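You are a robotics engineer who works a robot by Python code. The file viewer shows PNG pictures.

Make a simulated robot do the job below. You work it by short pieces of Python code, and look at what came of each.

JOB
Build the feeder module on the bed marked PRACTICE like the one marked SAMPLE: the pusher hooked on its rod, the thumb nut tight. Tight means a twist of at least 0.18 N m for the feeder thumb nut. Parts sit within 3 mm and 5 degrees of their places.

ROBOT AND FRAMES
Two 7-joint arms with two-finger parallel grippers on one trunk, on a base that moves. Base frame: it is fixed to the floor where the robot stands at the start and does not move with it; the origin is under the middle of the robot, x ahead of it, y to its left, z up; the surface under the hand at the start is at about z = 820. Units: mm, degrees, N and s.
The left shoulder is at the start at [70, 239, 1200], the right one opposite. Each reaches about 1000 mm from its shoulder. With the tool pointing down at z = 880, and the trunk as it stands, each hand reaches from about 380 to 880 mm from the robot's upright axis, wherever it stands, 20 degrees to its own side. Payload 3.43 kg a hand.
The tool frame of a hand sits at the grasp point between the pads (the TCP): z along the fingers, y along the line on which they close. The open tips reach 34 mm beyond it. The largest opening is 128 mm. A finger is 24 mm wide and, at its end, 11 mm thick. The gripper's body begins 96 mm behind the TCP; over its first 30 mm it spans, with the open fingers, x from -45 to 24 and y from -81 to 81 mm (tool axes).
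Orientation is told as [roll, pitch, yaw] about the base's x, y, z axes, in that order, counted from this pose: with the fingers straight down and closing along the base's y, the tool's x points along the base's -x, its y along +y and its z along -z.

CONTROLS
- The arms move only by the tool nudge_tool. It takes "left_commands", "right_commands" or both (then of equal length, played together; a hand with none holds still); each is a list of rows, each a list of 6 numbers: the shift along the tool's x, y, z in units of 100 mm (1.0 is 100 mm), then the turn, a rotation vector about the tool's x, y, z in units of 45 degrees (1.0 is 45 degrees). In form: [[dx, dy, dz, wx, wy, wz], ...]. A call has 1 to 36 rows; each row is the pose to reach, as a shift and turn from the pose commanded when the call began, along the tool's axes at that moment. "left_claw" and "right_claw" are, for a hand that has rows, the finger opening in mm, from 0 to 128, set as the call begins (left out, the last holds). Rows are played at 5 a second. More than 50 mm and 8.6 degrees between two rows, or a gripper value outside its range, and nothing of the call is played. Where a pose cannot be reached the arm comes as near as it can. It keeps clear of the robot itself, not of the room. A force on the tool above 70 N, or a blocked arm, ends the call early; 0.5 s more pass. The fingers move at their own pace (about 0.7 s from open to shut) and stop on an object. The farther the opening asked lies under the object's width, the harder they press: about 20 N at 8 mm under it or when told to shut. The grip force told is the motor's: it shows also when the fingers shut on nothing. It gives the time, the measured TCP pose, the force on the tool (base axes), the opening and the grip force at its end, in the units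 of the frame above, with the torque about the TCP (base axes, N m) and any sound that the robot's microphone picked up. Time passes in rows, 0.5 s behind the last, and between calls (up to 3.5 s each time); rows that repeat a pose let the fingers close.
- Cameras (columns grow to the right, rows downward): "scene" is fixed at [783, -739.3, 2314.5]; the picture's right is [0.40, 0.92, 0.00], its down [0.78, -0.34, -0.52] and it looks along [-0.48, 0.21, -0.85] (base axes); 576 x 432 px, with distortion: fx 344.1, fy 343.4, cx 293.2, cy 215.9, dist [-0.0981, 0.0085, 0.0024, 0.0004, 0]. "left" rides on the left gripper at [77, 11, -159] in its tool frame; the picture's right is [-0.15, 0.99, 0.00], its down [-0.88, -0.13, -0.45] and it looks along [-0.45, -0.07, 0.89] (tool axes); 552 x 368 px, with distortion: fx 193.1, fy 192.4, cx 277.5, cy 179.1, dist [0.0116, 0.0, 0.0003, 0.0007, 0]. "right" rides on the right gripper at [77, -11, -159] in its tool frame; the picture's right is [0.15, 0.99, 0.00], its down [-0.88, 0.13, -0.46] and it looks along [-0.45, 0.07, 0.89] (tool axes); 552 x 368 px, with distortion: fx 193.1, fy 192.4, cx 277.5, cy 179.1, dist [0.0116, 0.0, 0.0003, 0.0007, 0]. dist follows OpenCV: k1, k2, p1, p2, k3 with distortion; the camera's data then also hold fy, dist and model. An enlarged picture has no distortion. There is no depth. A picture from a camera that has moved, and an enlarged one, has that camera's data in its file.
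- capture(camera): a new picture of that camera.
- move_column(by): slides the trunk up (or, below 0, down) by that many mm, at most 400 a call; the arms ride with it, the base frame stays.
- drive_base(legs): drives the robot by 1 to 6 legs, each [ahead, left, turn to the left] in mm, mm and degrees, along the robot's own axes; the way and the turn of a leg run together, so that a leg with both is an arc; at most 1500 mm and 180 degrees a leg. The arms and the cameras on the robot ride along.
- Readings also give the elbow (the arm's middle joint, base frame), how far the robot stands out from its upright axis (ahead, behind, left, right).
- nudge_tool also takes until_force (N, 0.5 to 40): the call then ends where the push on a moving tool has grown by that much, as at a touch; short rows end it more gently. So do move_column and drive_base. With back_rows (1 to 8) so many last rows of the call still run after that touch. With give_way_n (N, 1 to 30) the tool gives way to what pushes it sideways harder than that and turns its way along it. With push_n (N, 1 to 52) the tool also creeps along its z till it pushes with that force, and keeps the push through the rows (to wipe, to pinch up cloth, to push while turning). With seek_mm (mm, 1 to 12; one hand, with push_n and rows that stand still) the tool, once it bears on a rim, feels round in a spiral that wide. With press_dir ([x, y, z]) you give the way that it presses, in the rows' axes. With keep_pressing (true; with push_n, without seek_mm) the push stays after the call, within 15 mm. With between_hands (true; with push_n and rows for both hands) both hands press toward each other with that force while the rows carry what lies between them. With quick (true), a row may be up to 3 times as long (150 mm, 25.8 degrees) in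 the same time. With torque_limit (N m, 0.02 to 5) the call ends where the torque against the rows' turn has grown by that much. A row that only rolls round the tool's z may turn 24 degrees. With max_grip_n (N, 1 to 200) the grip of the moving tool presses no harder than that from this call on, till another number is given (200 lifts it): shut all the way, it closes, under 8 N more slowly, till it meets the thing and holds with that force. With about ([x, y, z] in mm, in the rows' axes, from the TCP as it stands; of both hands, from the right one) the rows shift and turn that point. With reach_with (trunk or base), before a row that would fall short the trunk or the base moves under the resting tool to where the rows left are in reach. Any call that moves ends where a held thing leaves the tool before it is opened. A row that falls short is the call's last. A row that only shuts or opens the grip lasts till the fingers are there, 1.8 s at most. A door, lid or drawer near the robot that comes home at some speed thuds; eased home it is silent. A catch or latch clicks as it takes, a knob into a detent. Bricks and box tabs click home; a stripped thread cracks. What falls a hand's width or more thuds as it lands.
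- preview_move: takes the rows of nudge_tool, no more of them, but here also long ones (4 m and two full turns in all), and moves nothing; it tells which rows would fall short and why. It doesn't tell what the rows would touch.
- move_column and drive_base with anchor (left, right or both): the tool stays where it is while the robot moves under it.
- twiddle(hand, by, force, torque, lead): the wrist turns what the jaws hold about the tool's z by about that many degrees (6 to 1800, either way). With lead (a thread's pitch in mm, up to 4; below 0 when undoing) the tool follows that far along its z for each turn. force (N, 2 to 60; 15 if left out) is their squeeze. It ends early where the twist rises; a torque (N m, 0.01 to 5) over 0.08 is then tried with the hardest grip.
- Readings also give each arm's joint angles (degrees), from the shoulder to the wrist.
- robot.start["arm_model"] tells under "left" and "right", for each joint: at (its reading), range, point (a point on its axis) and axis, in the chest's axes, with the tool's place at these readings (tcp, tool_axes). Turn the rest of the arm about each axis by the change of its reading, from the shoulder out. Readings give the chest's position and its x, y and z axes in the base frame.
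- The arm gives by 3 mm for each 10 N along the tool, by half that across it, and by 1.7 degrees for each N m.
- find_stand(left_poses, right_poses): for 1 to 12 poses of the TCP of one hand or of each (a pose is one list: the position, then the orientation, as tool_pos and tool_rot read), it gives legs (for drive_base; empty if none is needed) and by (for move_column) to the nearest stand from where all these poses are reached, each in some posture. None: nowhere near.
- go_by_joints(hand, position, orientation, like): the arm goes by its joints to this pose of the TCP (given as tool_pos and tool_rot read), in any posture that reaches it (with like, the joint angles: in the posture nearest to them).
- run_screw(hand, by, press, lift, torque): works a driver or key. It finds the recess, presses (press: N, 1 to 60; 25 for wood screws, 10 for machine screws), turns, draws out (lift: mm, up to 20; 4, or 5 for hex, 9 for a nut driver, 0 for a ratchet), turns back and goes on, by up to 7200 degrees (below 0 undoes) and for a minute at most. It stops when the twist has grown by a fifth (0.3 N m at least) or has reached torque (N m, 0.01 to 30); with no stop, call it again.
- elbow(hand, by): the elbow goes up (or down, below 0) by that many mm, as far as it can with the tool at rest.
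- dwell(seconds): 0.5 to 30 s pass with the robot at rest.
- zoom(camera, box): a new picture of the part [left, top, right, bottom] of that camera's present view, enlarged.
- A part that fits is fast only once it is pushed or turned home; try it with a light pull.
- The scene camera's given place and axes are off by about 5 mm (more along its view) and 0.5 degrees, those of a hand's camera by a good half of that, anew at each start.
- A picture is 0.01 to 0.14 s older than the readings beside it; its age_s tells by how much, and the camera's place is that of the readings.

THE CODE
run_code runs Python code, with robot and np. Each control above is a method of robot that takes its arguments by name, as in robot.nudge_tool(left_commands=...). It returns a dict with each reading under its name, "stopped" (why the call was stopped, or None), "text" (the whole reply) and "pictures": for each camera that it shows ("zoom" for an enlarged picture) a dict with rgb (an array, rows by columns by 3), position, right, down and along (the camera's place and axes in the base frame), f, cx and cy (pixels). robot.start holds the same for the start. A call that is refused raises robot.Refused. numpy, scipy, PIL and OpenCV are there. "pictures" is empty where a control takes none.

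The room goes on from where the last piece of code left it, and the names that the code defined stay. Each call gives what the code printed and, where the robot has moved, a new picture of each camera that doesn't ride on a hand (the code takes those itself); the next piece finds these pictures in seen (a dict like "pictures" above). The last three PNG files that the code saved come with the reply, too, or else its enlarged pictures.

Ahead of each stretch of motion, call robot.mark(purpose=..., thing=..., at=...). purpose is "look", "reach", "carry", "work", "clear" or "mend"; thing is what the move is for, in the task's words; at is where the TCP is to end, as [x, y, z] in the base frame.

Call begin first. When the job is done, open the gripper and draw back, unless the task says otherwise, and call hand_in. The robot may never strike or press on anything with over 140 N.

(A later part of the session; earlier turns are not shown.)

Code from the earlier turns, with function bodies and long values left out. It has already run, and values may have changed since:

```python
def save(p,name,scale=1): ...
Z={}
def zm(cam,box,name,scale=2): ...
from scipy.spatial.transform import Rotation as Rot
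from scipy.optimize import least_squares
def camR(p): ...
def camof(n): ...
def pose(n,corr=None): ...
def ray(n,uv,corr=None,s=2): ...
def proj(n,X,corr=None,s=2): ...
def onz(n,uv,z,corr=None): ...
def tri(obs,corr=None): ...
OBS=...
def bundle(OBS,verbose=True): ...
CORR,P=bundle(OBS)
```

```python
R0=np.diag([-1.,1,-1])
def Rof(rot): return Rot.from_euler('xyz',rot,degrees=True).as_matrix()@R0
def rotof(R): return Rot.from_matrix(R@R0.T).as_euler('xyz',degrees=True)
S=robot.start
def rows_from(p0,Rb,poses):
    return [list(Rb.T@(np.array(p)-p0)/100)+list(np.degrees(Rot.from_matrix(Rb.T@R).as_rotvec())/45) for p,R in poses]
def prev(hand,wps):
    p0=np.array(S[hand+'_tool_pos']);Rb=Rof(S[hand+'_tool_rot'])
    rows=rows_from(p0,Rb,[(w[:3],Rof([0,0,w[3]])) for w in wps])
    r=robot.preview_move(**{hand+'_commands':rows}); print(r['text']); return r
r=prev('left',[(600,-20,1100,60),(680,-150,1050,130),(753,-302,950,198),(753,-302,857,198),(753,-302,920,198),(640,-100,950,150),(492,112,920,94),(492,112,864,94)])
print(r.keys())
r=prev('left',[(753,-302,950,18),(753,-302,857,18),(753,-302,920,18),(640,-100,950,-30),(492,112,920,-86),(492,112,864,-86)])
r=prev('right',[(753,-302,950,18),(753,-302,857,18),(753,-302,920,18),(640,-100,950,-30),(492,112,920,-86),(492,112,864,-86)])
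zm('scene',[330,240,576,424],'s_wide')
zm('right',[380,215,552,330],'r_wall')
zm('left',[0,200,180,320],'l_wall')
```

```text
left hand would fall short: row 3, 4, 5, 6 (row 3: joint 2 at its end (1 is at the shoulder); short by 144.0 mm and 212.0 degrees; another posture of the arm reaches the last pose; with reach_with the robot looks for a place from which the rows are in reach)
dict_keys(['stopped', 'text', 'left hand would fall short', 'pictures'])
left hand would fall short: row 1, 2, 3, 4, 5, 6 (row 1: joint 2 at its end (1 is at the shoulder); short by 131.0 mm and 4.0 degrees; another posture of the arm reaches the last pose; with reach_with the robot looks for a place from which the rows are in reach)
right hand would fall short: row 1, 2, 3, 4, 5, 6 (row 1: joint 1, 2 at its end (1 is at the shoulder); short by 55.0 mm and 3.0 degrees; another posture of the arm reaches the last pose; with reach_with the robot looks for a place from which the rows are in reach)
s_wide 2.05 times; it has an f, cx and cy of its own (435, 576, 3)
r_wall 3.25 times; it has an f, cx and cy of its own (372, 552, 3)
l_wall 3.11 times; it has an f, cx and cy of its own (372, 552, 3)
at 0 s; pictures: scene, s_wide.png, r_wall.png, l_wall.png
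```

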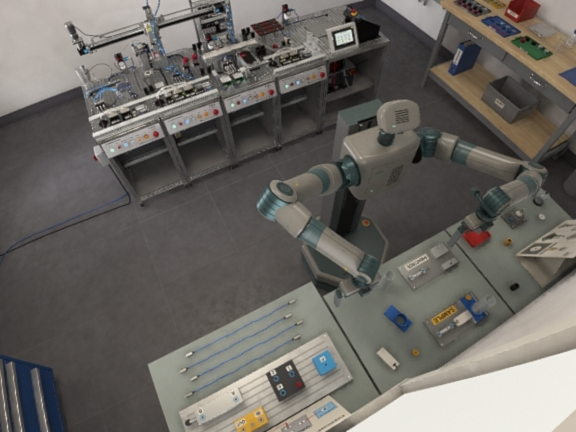

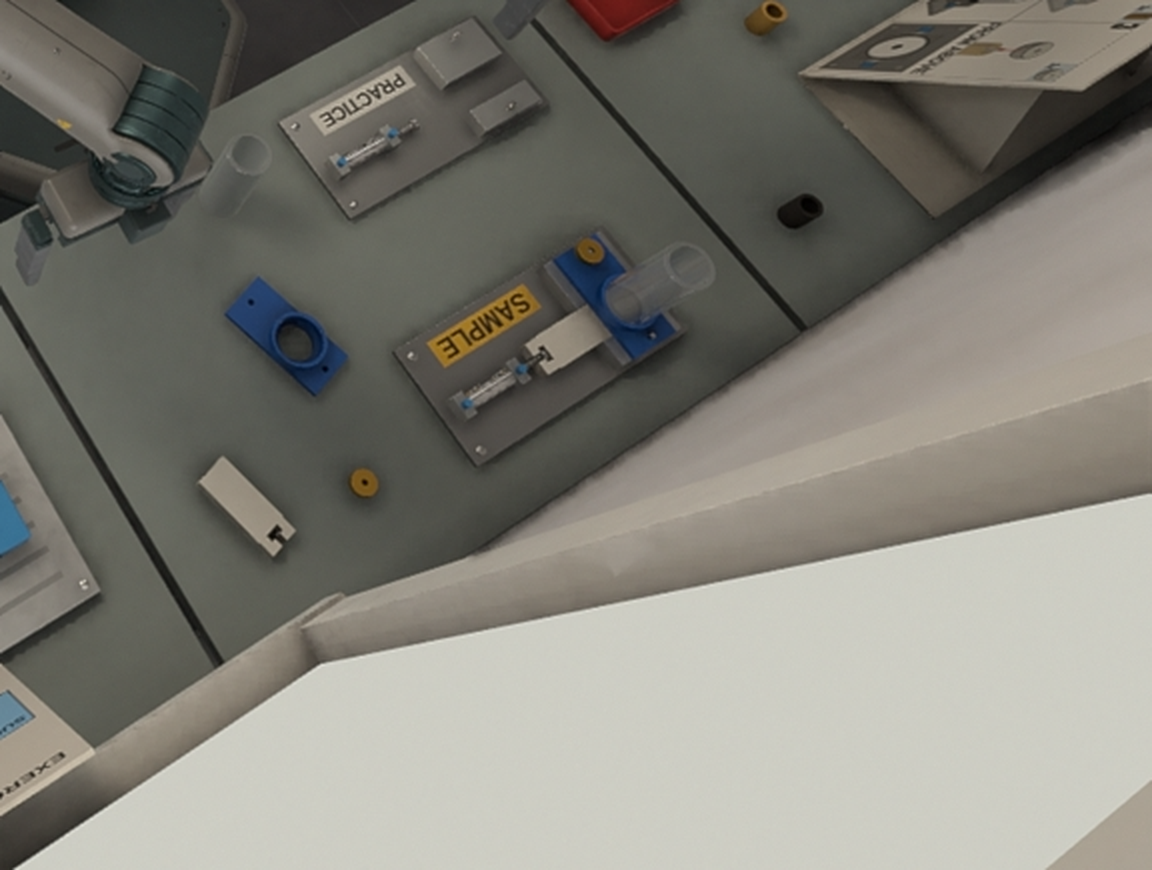

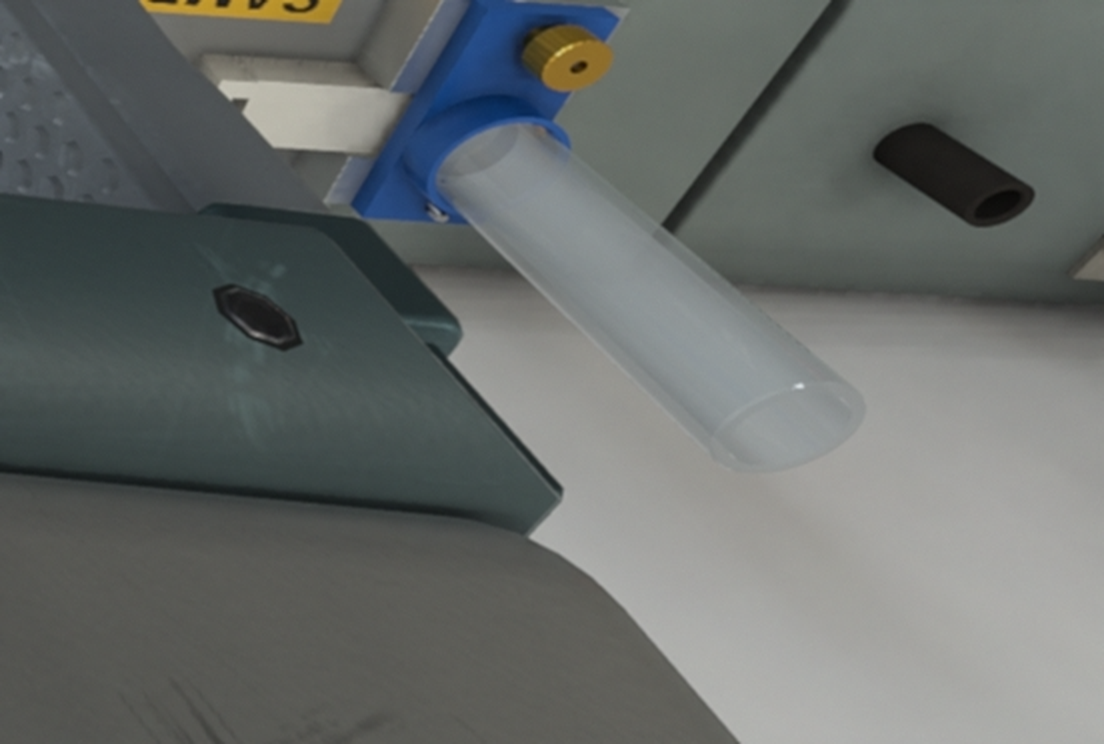

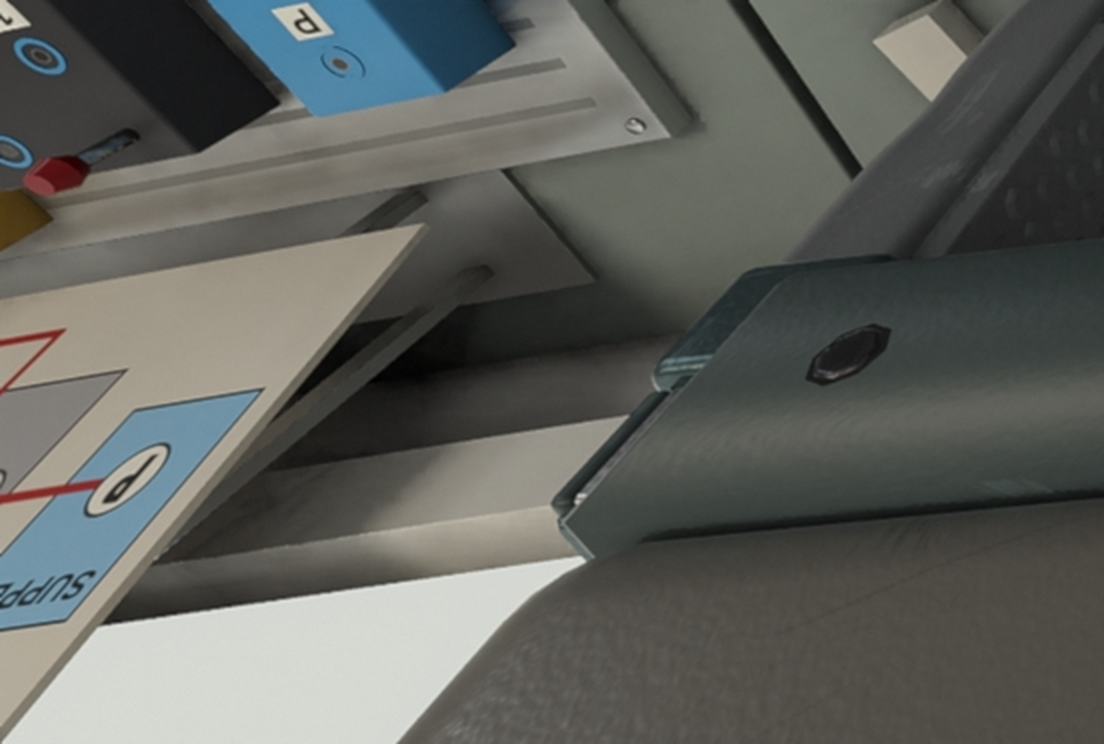

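```python
print('table back edge',onz('s_wide',(803,329),820),onz('s_wide',(480,548),820),onz('r_wall',(800,290),820))
print('table front edge',onz('s_prac',(0,392),820),onz('s_prac',(705,17),820))
for z in (860,880,900,920,940,960):
    print(z,onz('s_wide',(218,664),z),onz('s_wide',(338,594),z),onz('l_wall',(626,416),z),onz('l_wall',(400,450),z))
print('sample tube top',tri([('s_sample',(843,317)),('r_sample',(824,638))]))
AM=S['arm_model']
def fk(hand,q,full=False):
    m=AM[hand]; R=np.eye(3); t=np.zeros(3); pts=[]
    for i in range(7):
        a=np.array(m['axis'][i]);a/=np.linalg.norm(a);p=np.array(m['point'][i])
        pts.append(R@p+t)
        Ri=Rot.from_rotvec(a*np.radians(q[i]-m['at'][i])).as_matrix()
        t=t+R@(p-Ri@p); R=R@Ri
    C=np.array(S['chest axes']).T; c=np.array(S['chest position'])
    tcp=C@(R@np.array(m['tcp'])+t)+c; Rt=C@R@np.array(m['tool_axes']).T
    return (tcp,Rt,np.array(pts)@C.T+c) if full else (tcp,Rt)
def ik(hand,p,R,q0,wq=0.02):
    rg=np.array(AM[hand]['range'])
    def f(q):
        t,Rt=fk(hand,q); return np.r_[t-p,np.degrees(Rot.from_matrix(Rt@R.T).as_rotvec())*5,(q-q0)*wq]
    s=least_squares(f,np.clip(q0,rg[:,0]+1,rg[:,1]-1),bounds=(rg[:,0],rg[:,1]))
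    return s.x,np.linalg.norm(s.fun[:6])
rng=np.random.default_rng(0)
for hand in ('right','left'):
  rg=np.array(AM[hand]['range'])
  for w in [(753,-302,857,18),(492,112,864,-86)]:
    print(hand,w)
    for i in range(8):
        q0=np.array(S[hand+'_joint angles']) if i==0 else rng.uniform(rg[:,0],rg[:,1])
        q,e=ik(hand,np.array(w[:3]),Rof([0,0,w[3]]),q0)
        if e<2 or i==0: print('  ',q.round(0),round(e,1),fk(hand,q,True)[2][3].round(0))
print(robot.find_stand(right_poses=[[753,-302,857,0,0,18],[492,112,864,0,0,-86],[783,-187,860,0,0,0],[428,177,895,0,0,0],[472,-153,950,0,0,0]])['text'])
print(robot.find_stand(left_poses=[[753,-302,857,0,0,18],[492,112,864,0,0,-86],[783,-187,860,0,0,0],[428,177,895,0,0,0],[472,-153,950,0,0,0]])['text'])
```

```text
table back edge [845.99 325.36 820.  ] [ 878.3  -113.18  820.  ] [843.16 413.75 820.  ]
table front edge [378.72 -89.91 820.  ] [354.96 285.9  820.  ]
860 [ 856.6 -407.1  860. ] [ 853.4  -274.65  860.  ] [ 927.34 -570.41  860.  ] [ 935.38 -717.46  860.  ]
880 [ 855.61 -411.67  880.  ] [ 852.46 -281.03  880.  ] [ 906.36 -540.94  880.  ] [ 914.06 -681.76  880.  ]
900 [ 854.62 -416.24  900.  ] [ 851.52 -287.42  900.  ] [ 885.38 -511.47  900.  ] [ 892.74 -646.06  900.  ]
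920 [ 853.64 -420.81  920.  ] [ 850.57 -293.81  920.  ] [ 864.4 -482.   920. ] [ 871.42 -610.36  920.  ]
940 [ 852.65 -425.38  940.  ] [ 849.63 -300.2   940.  ] [ 843.41 -452.53  940.  ] [ 850.1  -574.67  940.  ]
960 [ 851.66 -429.95  960.  ] [ 848.69 -306.59  960.  ] [ 822.43 -423.06  960.  ] [ 828.77 -538.97  960.  ]
sample tube top (array([749.45, 149.98, 989.42]), array([0.67, 0.67]))
right (753, -302, 857, 18)
   [-66. 147.  33.  85. 119. -44.  14.] 82.4 [ 417. -458. 1325.]
   [ 103.  -10.  147.   61. -136.  -54.  -46.] 0.0 [ 490. -185. 1270.]
   [  90.  -20.  109.   61. -100.  -73.  -57.] 0.0 [ 482. -122. 1186.]
   [  55.   11.  -10.   61. -164.  114.  166.] 0.0 [ 433. -314.  984.]
   [  69.   29.  -62.   61. -114.   95. -172.] 0.1 [ 437. -423. 1075.]
   [  75.   31.  -75.   61. -105.   89. -170.] 0.0 [ 441. -433. 1105.]
right (492, 112, 864, -86)
   [-66. 147.  56. 127.  94. -40. 172.] 230.9 [ 418. -450. 1335.]
   [  97.   -2. -114.   97.  -86.   65.    3.] 0.0 [ 495. -197. 1239.]
left (753, -302, 857, 18)
   [  80.  -23.  -90.   30.  -99.   72. -108.] 97.7 [ 445.   42. 1135.]
left (492, 112, 864, -86)
   [ 113.   17. -139.  120.  -90.   44. -172.] 7.1 [ 461.  346. 1340.]
   [  52.   27.  -58.  119.   64. -115.   -9.] 0.0 [391. 408. 971.]
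   [  52.   27.  -58.  119. -116.  115.  171.] 0.0 [391. 408. 971.]
legs: [[75.0, 0.0, 0.0]]
by: -100.0
legs: [[75.0, -225.0, 0.0], [0.0, 0.0, -15.0]]
by: -200.0
at 0 s; pictures: scene
```

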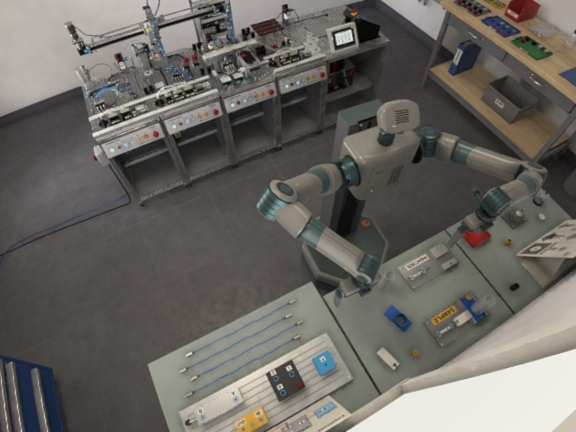

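```python
zm('scene',[260,200,420,320],'s_base')
zm('right',[200,0,480,130],'r_base')
zm('left',[0,0,330,140],'l_base')
```

```text
s_base 3.53 times; it has an f, cx and cy of its own (435, 576, 3)
r_base 1.99 times; it has an f, cx and cy of its own (372, 552, 3)
l_base 1.70 times; it has an f, cx and cy of its own (372, 552, 3)
at 0 s; pictures: s_base.png, r_base.png, l_base.png
```

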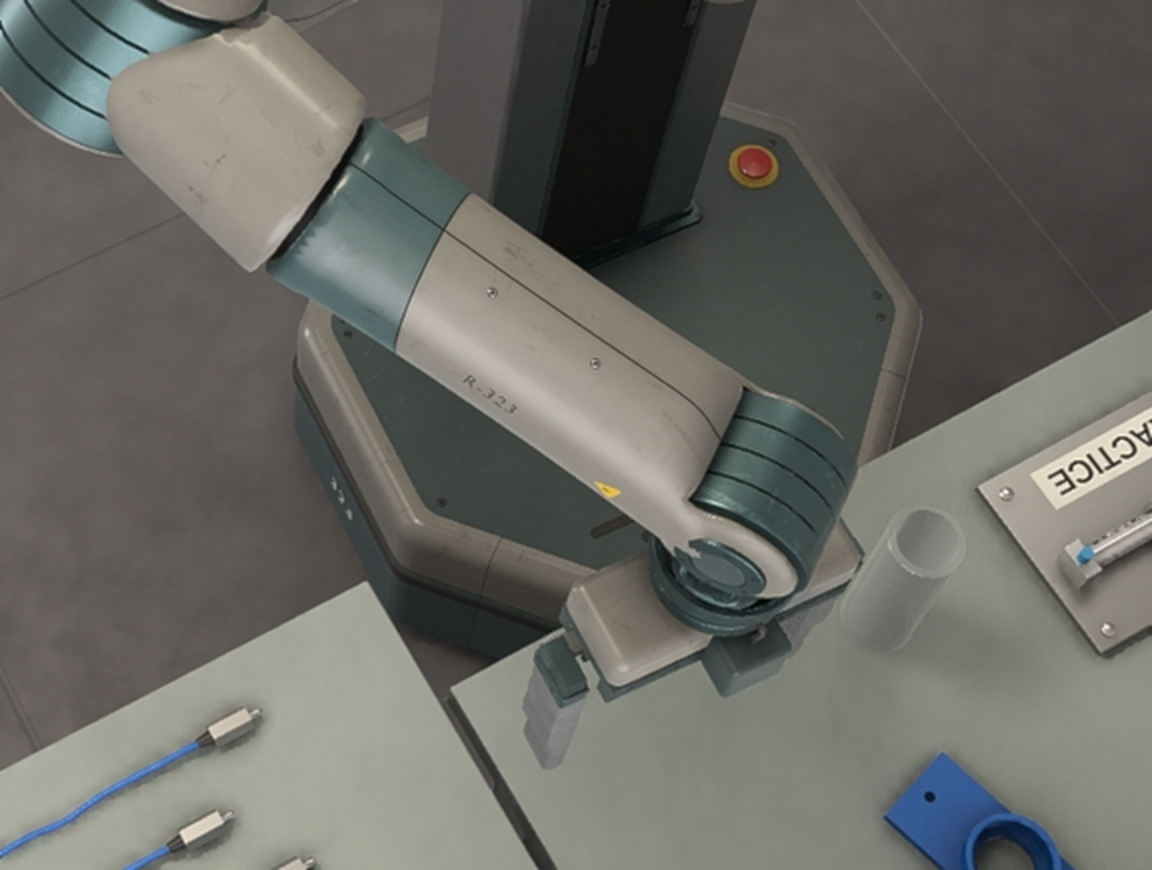

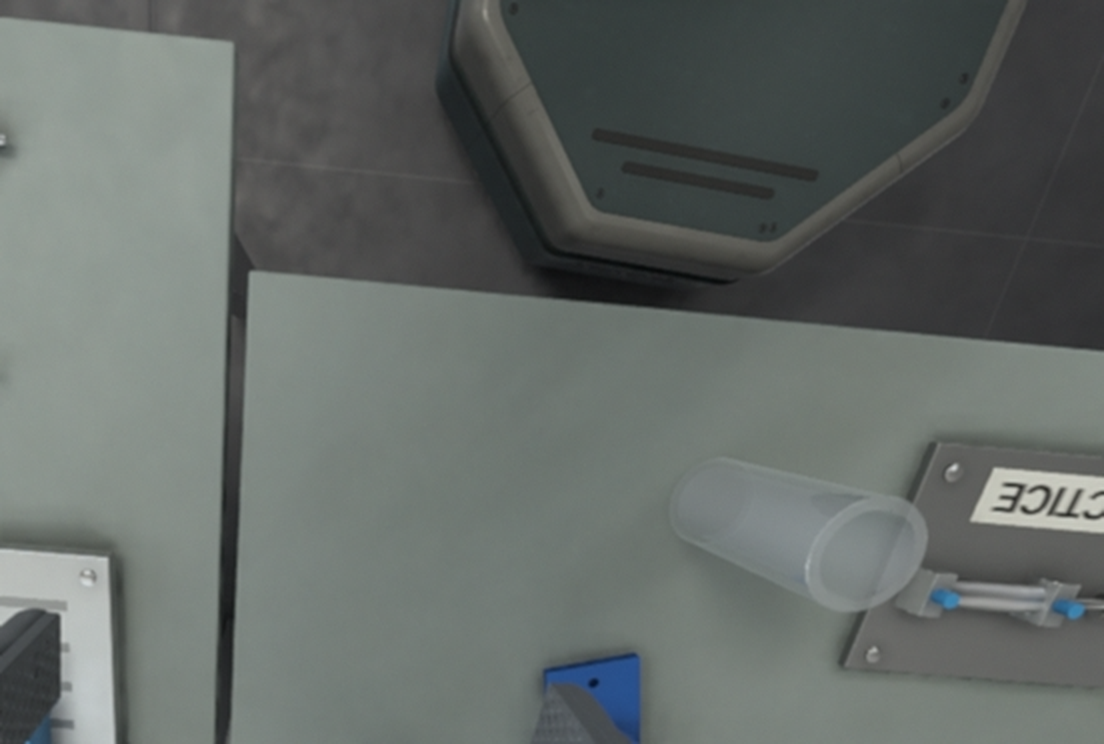

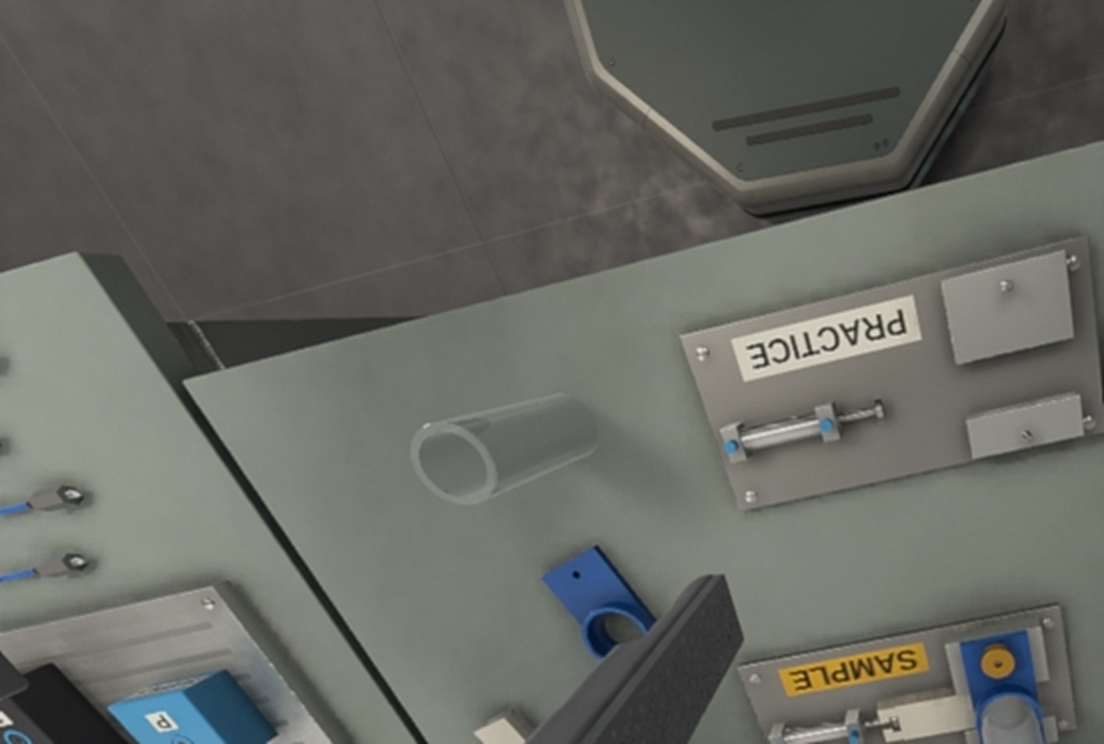

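```python
print('neighbour corner',onz('r_base',(234,42),820),onz('s_base',(366,582),820),'own corner',onz('r_base',(250,270),820))
print('base corner',tri([('r_base',(565,250)),('l_base',(745,203))]),tri([('r_base',(455,55)),('l_base',(592,85)),('s_base',(398,565))]))
o,d=ray('l_base',(400,317)); print('leg',o+d*(-420-o[1])/d[1]); o,d=ray('l_base',(200,322)); print('leg',o+d*(-420-o[1])/d[1])
def simtask(dx,dy,th,dz,wps,n=6):
    Rb=Rot.from_euler('z',th,degrees=True).as_matrix(); b=np.array([dx,dy,dz])
    q=np.array(S['left_joint angles']); cur=np.r_[Rb@np.array(S['left_tool_pos'])+b,th]
    print('stand',dx,dy,th,dz,'hand',cur)
    for w in wps:
        w=np.array(w,float)
        for s in np.linspace(0,1,n+1)[1:]:
            x=cur+(w-cur)*s
            q,e=ik('left',Rb.T@(x[:3]-b),Rb.T@Rof([0,0,x[3]]),q)
        cur=w; print('  ',w,q.round(0),round(e,1),(Rb@fk('left',q,True)[2][3]+b).round(0))
wps=[(745,-305,950,198),(745,-305,857,198),(492,120,864,94),(630,-170,860,20),(490,181,890,4),(783,-187,860,30),(428,177,895,60),(472,-153,950,60),(490,181,1020,60)]
for st in [(0,-350,0,0),(0,-150,-30,0),(0,-200,-20,0),(0,-200,-20,-80)]: simtask(*st,wps)
```

```text
neighbour corner [ 316.93 -438.4   820.  ] [ 317.21 -440.4   820.  ] own corner [ 401.4  -421.57  820.  ]
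base corner (array([ 272.99, -111.28,  217.24]), array([7.8, 7.8])) (array([ 118.15, -279.75,  204.81]), array([10.37, 13.5 ,  5.43]))
leg [ 362.23 -420.    568.28]
leg [ 362.85 -420.    780.49]
stand 0 -350 0 0 hand [ 509.1 -234.4 1171.5    0. ]
   [ 745. -305.  950.  198.] [ 90.   9. -93.  58. -88.  88.  66.] 0.0 [ 497.  -75. 1198.]
   [ 745. -305.  857.  198.] [ 83.   8. -95.  55. -92.  81.  65.] 0.0 [ 495.  -84. 1146.]
   [492. 120. 864.  94.] [  87.   74. -102.  111.  -97.   76.  -48.] 0.0 [ 214.  294. 1184.]
   [ 630. -170.  860.   20.] [  86.   34. -101.   94.  -94.   78.  -99.] 0.0 [ 442.  101. 1171.]
   [490. 181. 890.   4.] [  91.   79. -103.  106.  -93.   79. -149.] 0.0 [ 182.  304. 1194.]
   [ 783. -187.  860.   30.] [  85.   15.  -98.   49.  -87.   79. -116.] 0.0 [ 489.  -31. 1156.]
   [428. 177. 895.  60.] [  90.   87. -101.  116.  -95.   80.  -90.] 0.0 [ 126.  315. 1193.]
   [ 472. -153.  950.   60.] [ 93.  46. -97. 128. -91.  85. -38.] 0.0 [ 391.  174. 1215.]
   [ 490.  181. 1020.   60.] [101.  80. -94. 107. -86.  96. -93.] 0.0 [ 178.  305. 1218.]
stand 0 -150 -30 0 hand [ 498.69 -304.44 1171.5   -30.  ]
   [ 745. -305.  950.  198.] [ 90.  32. -93.  74. -89.  88.  90.] 0.0 [ 609.    4. 1199.]
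   [ 745. -305.  857.  198.] [ 83.  31. -95.  71. -93.  80.  89.] 0.0 [ 606.   -2. 1151.]
   [492. 120. 864.  94.] [  80.  100. -103.  139. -106.   74.  -15.] 0.0 [ 358.  414. 1199.]
   [ 630. -170.  860.   20.] [  85.   52. -100.  109.  -98.   78.  -72.] 0.0 [ 587.  157. 1169.]
   [490. 181. 890.   4.] [  84.  110. -101.  136. -101.   77. -119.] 0.0 [ 286.  439. 1205.]
   [ 783. -187.  860.   30.] [ 84.  43. -96.  76. -92.  79. -87.] 0.0 [ 602.   91. 1162.]
   [428. 177. 895.  60.] [  75.  115.  -97.  144. -102.   73.  -60.] 8.5 [ 251.  445. 1234.]
   [ 472. -153.  950.   60.] [ 57.  47. -51. 139. -95. 115.  -7.] 0.0 [ 563.  141. 1046.]
   [ 490.  181. 1020.   60.] [ 48. 119. -54. 137. -78.  75. -68.] 0.0 [ 266.  420. 1338.]
stand 0 -200 -20 0 hand [ 517.94 -265.49 1171.5   -20.  ]
   [ 745. -305.  950.  198.] [ 90.  23. -93.  68. -89.  88.  84.] 0.0 [ 577.  -12. 1200.]
   [ 745. -305.  857.  198.] [ 83.  21. -95.  66. -93.  81.  83.] 0.0 [ 573.  -19. 1149.]
   [492. 120. 864.  94.] [  84.   91. -103.  132. -103.   76.  -23.] 0.0 [ 318.  396. 1189.]
   [ 630. -170.  860.   20.] [  86.   44. -101.  105.  -96.   77.  -78.] 0.0 [ 550.  149. 1173.]
   [490. 181. 890.   4.] [  89.   99. -103.  130.  -99.   79. -125.] 0.0 [ 257.  417. 1193.]
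   [ 783. -187.  860.   30.] [ 85.  33. -98.  68. -90.  79. -94.] 0.0 [ 570.   67. 1163.]
   [428. 177. 895.  60.] [  85.  106. -101.  139. -101.   79.  -66.] 0.0 [ 210.  426. 1200.]
   [ 472. -153.  950.   60.] [ 86.  49. -87. 136. -92.  92. -13.] 0.0 [ 538.  179. 1177.]
   [ 490.  181. 1020.   60.] [ 92. 100. -81. 130. -83.  98. -69.] 0.0 [ 254.  418. 1204.]
stand 0 -200 -20 -80 hand [ 517.94 -265.49 1091.5   -20.  ]
   [ 745. -305.  950.  198.] [ 98.  22. -95.  67. -82.  91.  83.] 0.0 [ 573.  -14. 1174.]
   [ 745. -305.  857.  198.] [ 91.  22. -97.  68. -86.  84.  84.] 0.0 [ 576.  -14. 1124.]
   [492. 120. 864.  94.] [ 95.  93. -99. 135. -93.  88. -24.] 0.0 [ 305.  401. 1116.]
   [ 630. -170.  860.   20.] [ 93.  45. -98. 107. -90.  84. -79.] 0.0 [ 548.  156. 1131.]
   [490. 181. 890.   4.] [  98.  101.  -95.  131.  -90.   93. -126.] 0.0 [ 250.  419. 1110.]
   [ 783. -187.  860.   30.] [ 91.  34. -96.  71. -88.  85. -94.] 0.0 [ 570.   75. 1122.]
   [428. 177. 895.  60.] [ 97. 107. -93. 141. -88.  94. -67.] 0.0 [ 202.  427. 1107.]
   [ 472. -153.  950.   60.] [ 93.  48. -80. 135. -81.  97. -13.] 0.0 [ 540.  175. 1139.]
   [ 490.  181. 1020.   60.] [ 98.  96. -72. 127. -75. 111. -67.] 0.0 [ 278.  411. 1127.]
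at 0 s; pictures: none, as the robot has not moved
```

```python
zm('scene',[360,350,456,422],'s_sill')
zm('scene',[435,170,531,242],'s_lhand')
sh=320
r=prev('left',[(509,116,1171,0),(600,-240+sh,1100,70),(680,-280+sh,1020,140),(745,-305+sh,950,198),(745,-305+sh,857,198),(745,-305+sh,920,198),(640,-100+sh,950,150),(492,120+sh,920,94),(492,120+sh,864,94),(630,-170+sh,930,20),(630,-170+sh,860,20),(490,181+sh,930,4),(490,181+sh,885,4),(783,-187+sh,950,30),(783,-187+sh,858,30),(428,177+sh,895,60),(472,-153+sh,950,60),(490,181+sh,1020,60)])
```

```text
s_sill 5.31 times; it has an f, cx and cy of its own (435, 576, 3)
s_lhand 5.41 times; it has an f, cx and cy of its own (435, 576, 3)
left hand would fall short: row 4, 5, 6, 7 (row 4: joint 7 at its end (1 is at the shoulder); short by 38.0 mm and 115.0 degrees; another posture of the arm reaches the last pose; with reach_with the robot looks for a place from which the rows are in reach)
at 0 s; pictures: scene, s_sill.png, s_lhand.png
```

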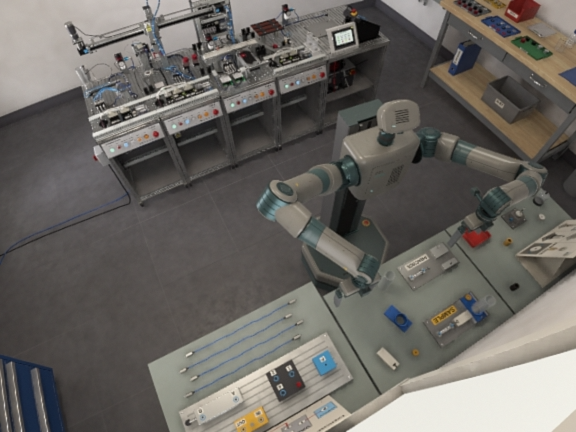

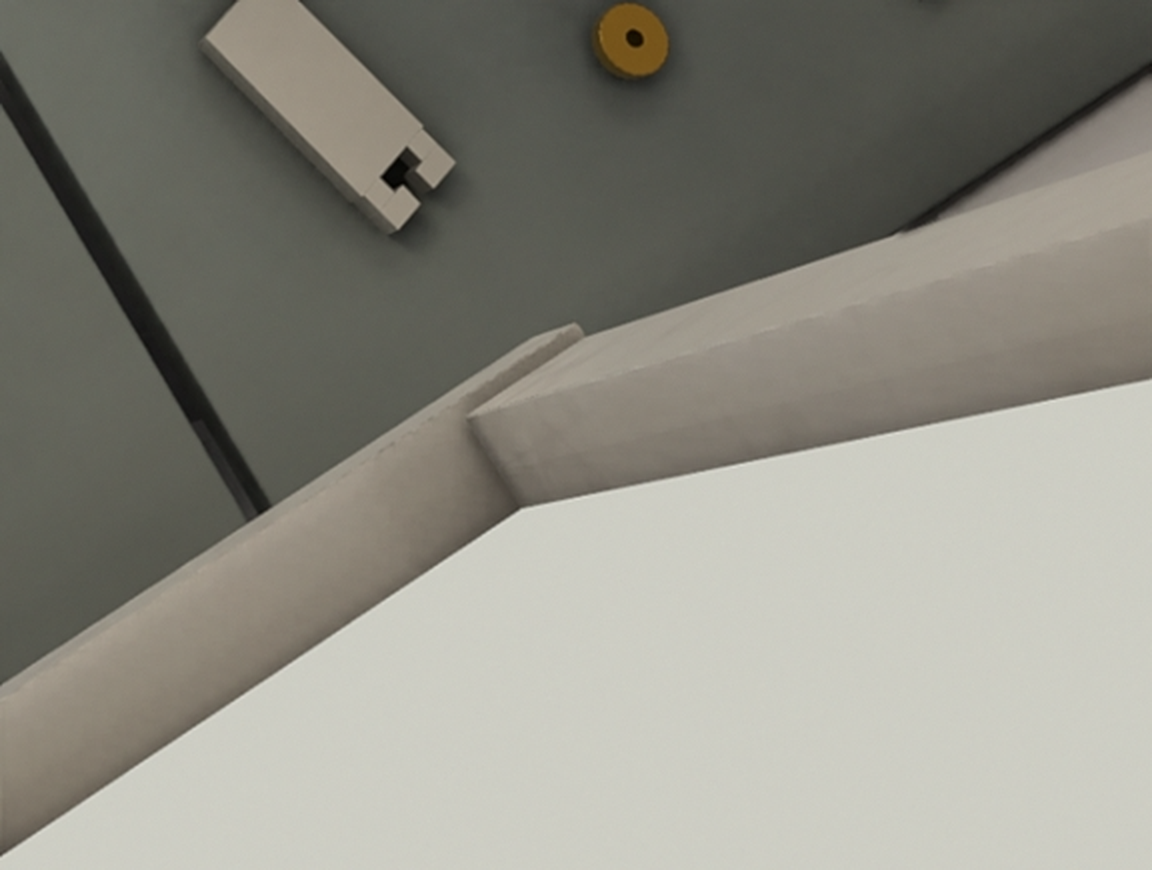

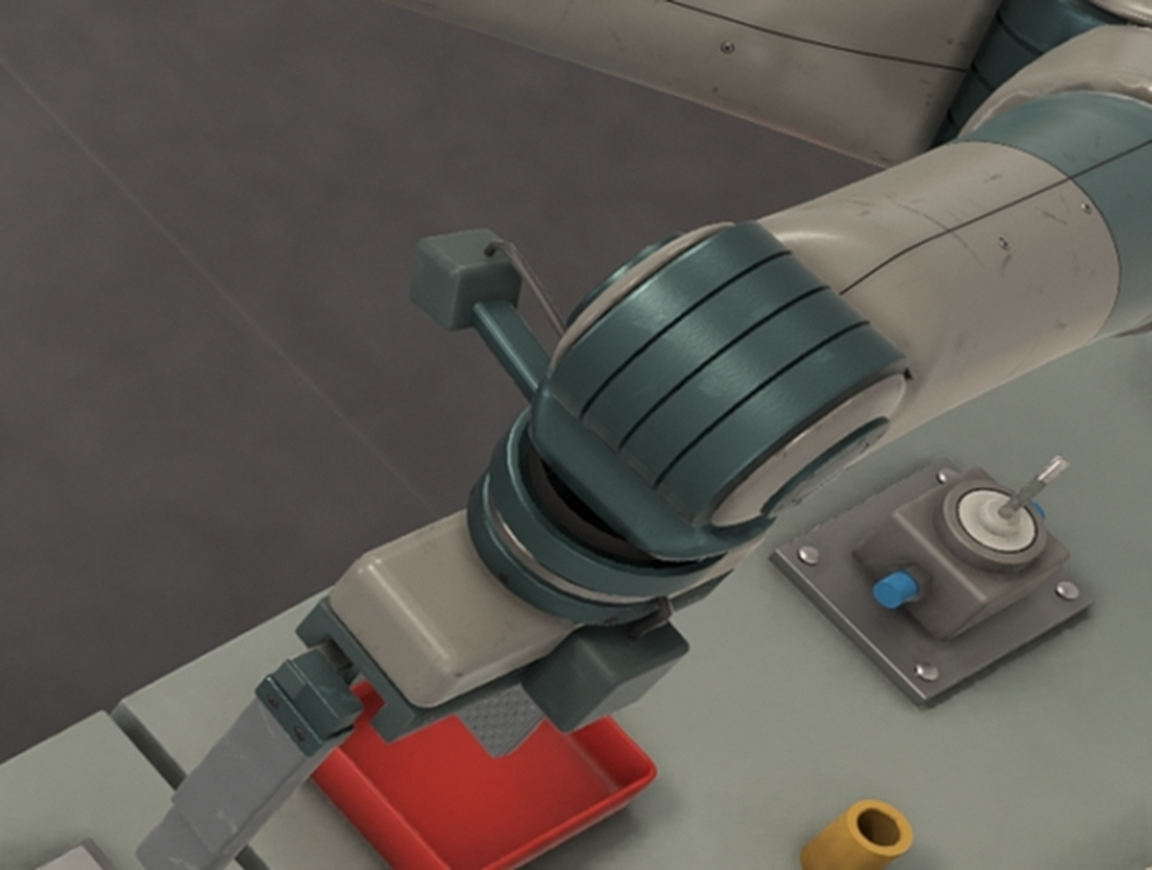

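```python
ST=dict(S)
def upd(r,show=True):
    global ST
    ST={**ST,**r}
    if show:
        skip=('right_','chest axes','stands out','trunk travel')
        print('\n'.join(l for l in r['text'].split('\n') if not l.startswith(skip)))
    return r
robot.mark(purpose="reach",thing="pusher",at=[509,-204,1171])
r=upd(robot.drive_base(legs=[[0,-320,0]]))
print(r['chest axes'],r['pictures'].keys())
l=robot.capture(camera="left");save(l['pictures']['left'],'l.png',2)
```

```text
t: 2.6
left_tool_pos: [509.6, -204.6, 1171.9]
left_tool_rot: [0.1, 0.1, 0.3]
left_force: [0.3, 0.9, 0.5]
left_ft_torque: [0.01, -0.02, -0.03]
left_grip_width: 127.9
left_gripper_force: 0.0
left_joint angles: [103.4, 30.4, -73.3, 110.0, -70.4, 107.5, -95.6]
left_elbow: [440.1, 109.8, 1298.1]
robot x, y, heading: [-3.1, -318.7, 0.1]
chest position: [6.0, -322.1, 1200.1]
[[1.0, 0.0026, -0.0037], [-0.0026, 1.0, 0.0017], [0.0038, -0.0016, 1.0]] dict_keys([])
at 3 s; pictures: scene, l.png
```

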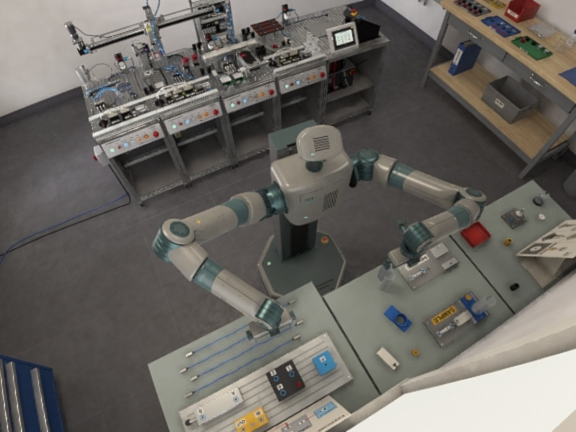

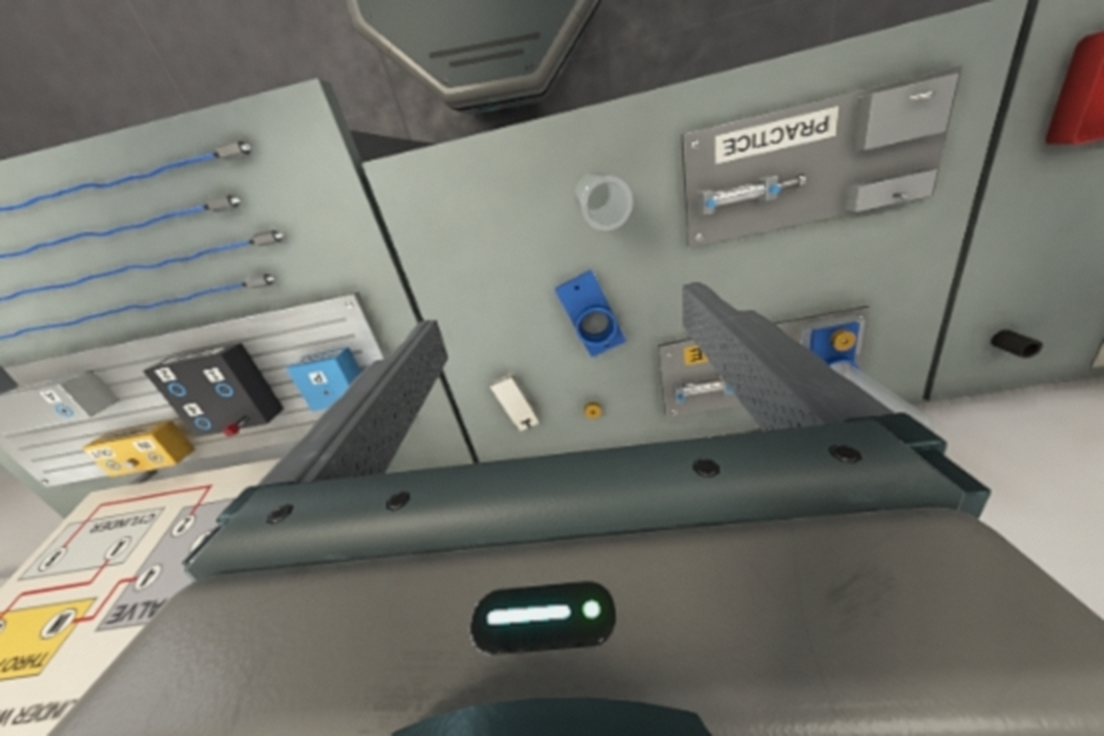

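```python
zm('left',[228,170,320,231],'l2_parts')
zm('left',[250,125,342,186],'l2_hold')
zm('left',[335,30,485,130],'l2_prac')
for n,ks in (('l2_parts',['nut','pu1','pu2','pu3','pu4']),('l2_hold',['h_hole1','h_c1','h_c2']),('l2_prac',['p_scr1','p_scr2','p_A1','p_A3','p_B3','p_stud','p_pin'])):
    for k in ks: print(n,k,proj(n,P[k]))
```

```text
l2_parts 6.00 times; it has an f, cx and cy of its own (372, 552, 3)
l2_hold 6.01 times; it has an f, cx and cy of its own (372, 552, 3)
l2_prac 3.73 times; it has an f, cx and cy of its own (372, 552, 3)
l2_parts nut [813.77 433.67]
l2_parts pu1 [325.26 229.1 ]
l2_parts pu2 [199.29 283.65]
l2_parts pu3 [491.97 500.33]
l2_parts pu4 [378.67 546.02]
l2_hold h_hole1 [450.22 226.75]
l2_hold h_c1 [542.55 122.13]
l2_hold h_c2 [314.42 239.65]
l2_prac p_scr1 [ 90.86 309.14]
l2_prac p_scr2 [107.07 652.31]
l2_prac p_A1 [734.65 128.08]
l2_prac p_A3 [996.24 262.44]
l2_prac p_B3 [950.45 498.12]
l2_prac p_stud [942.82 128.32]
l2_prac p_pin [850.15 500.09]
at 3 s; pictures: l2_parts.png, l2_hold.png, l2_prac.png
```

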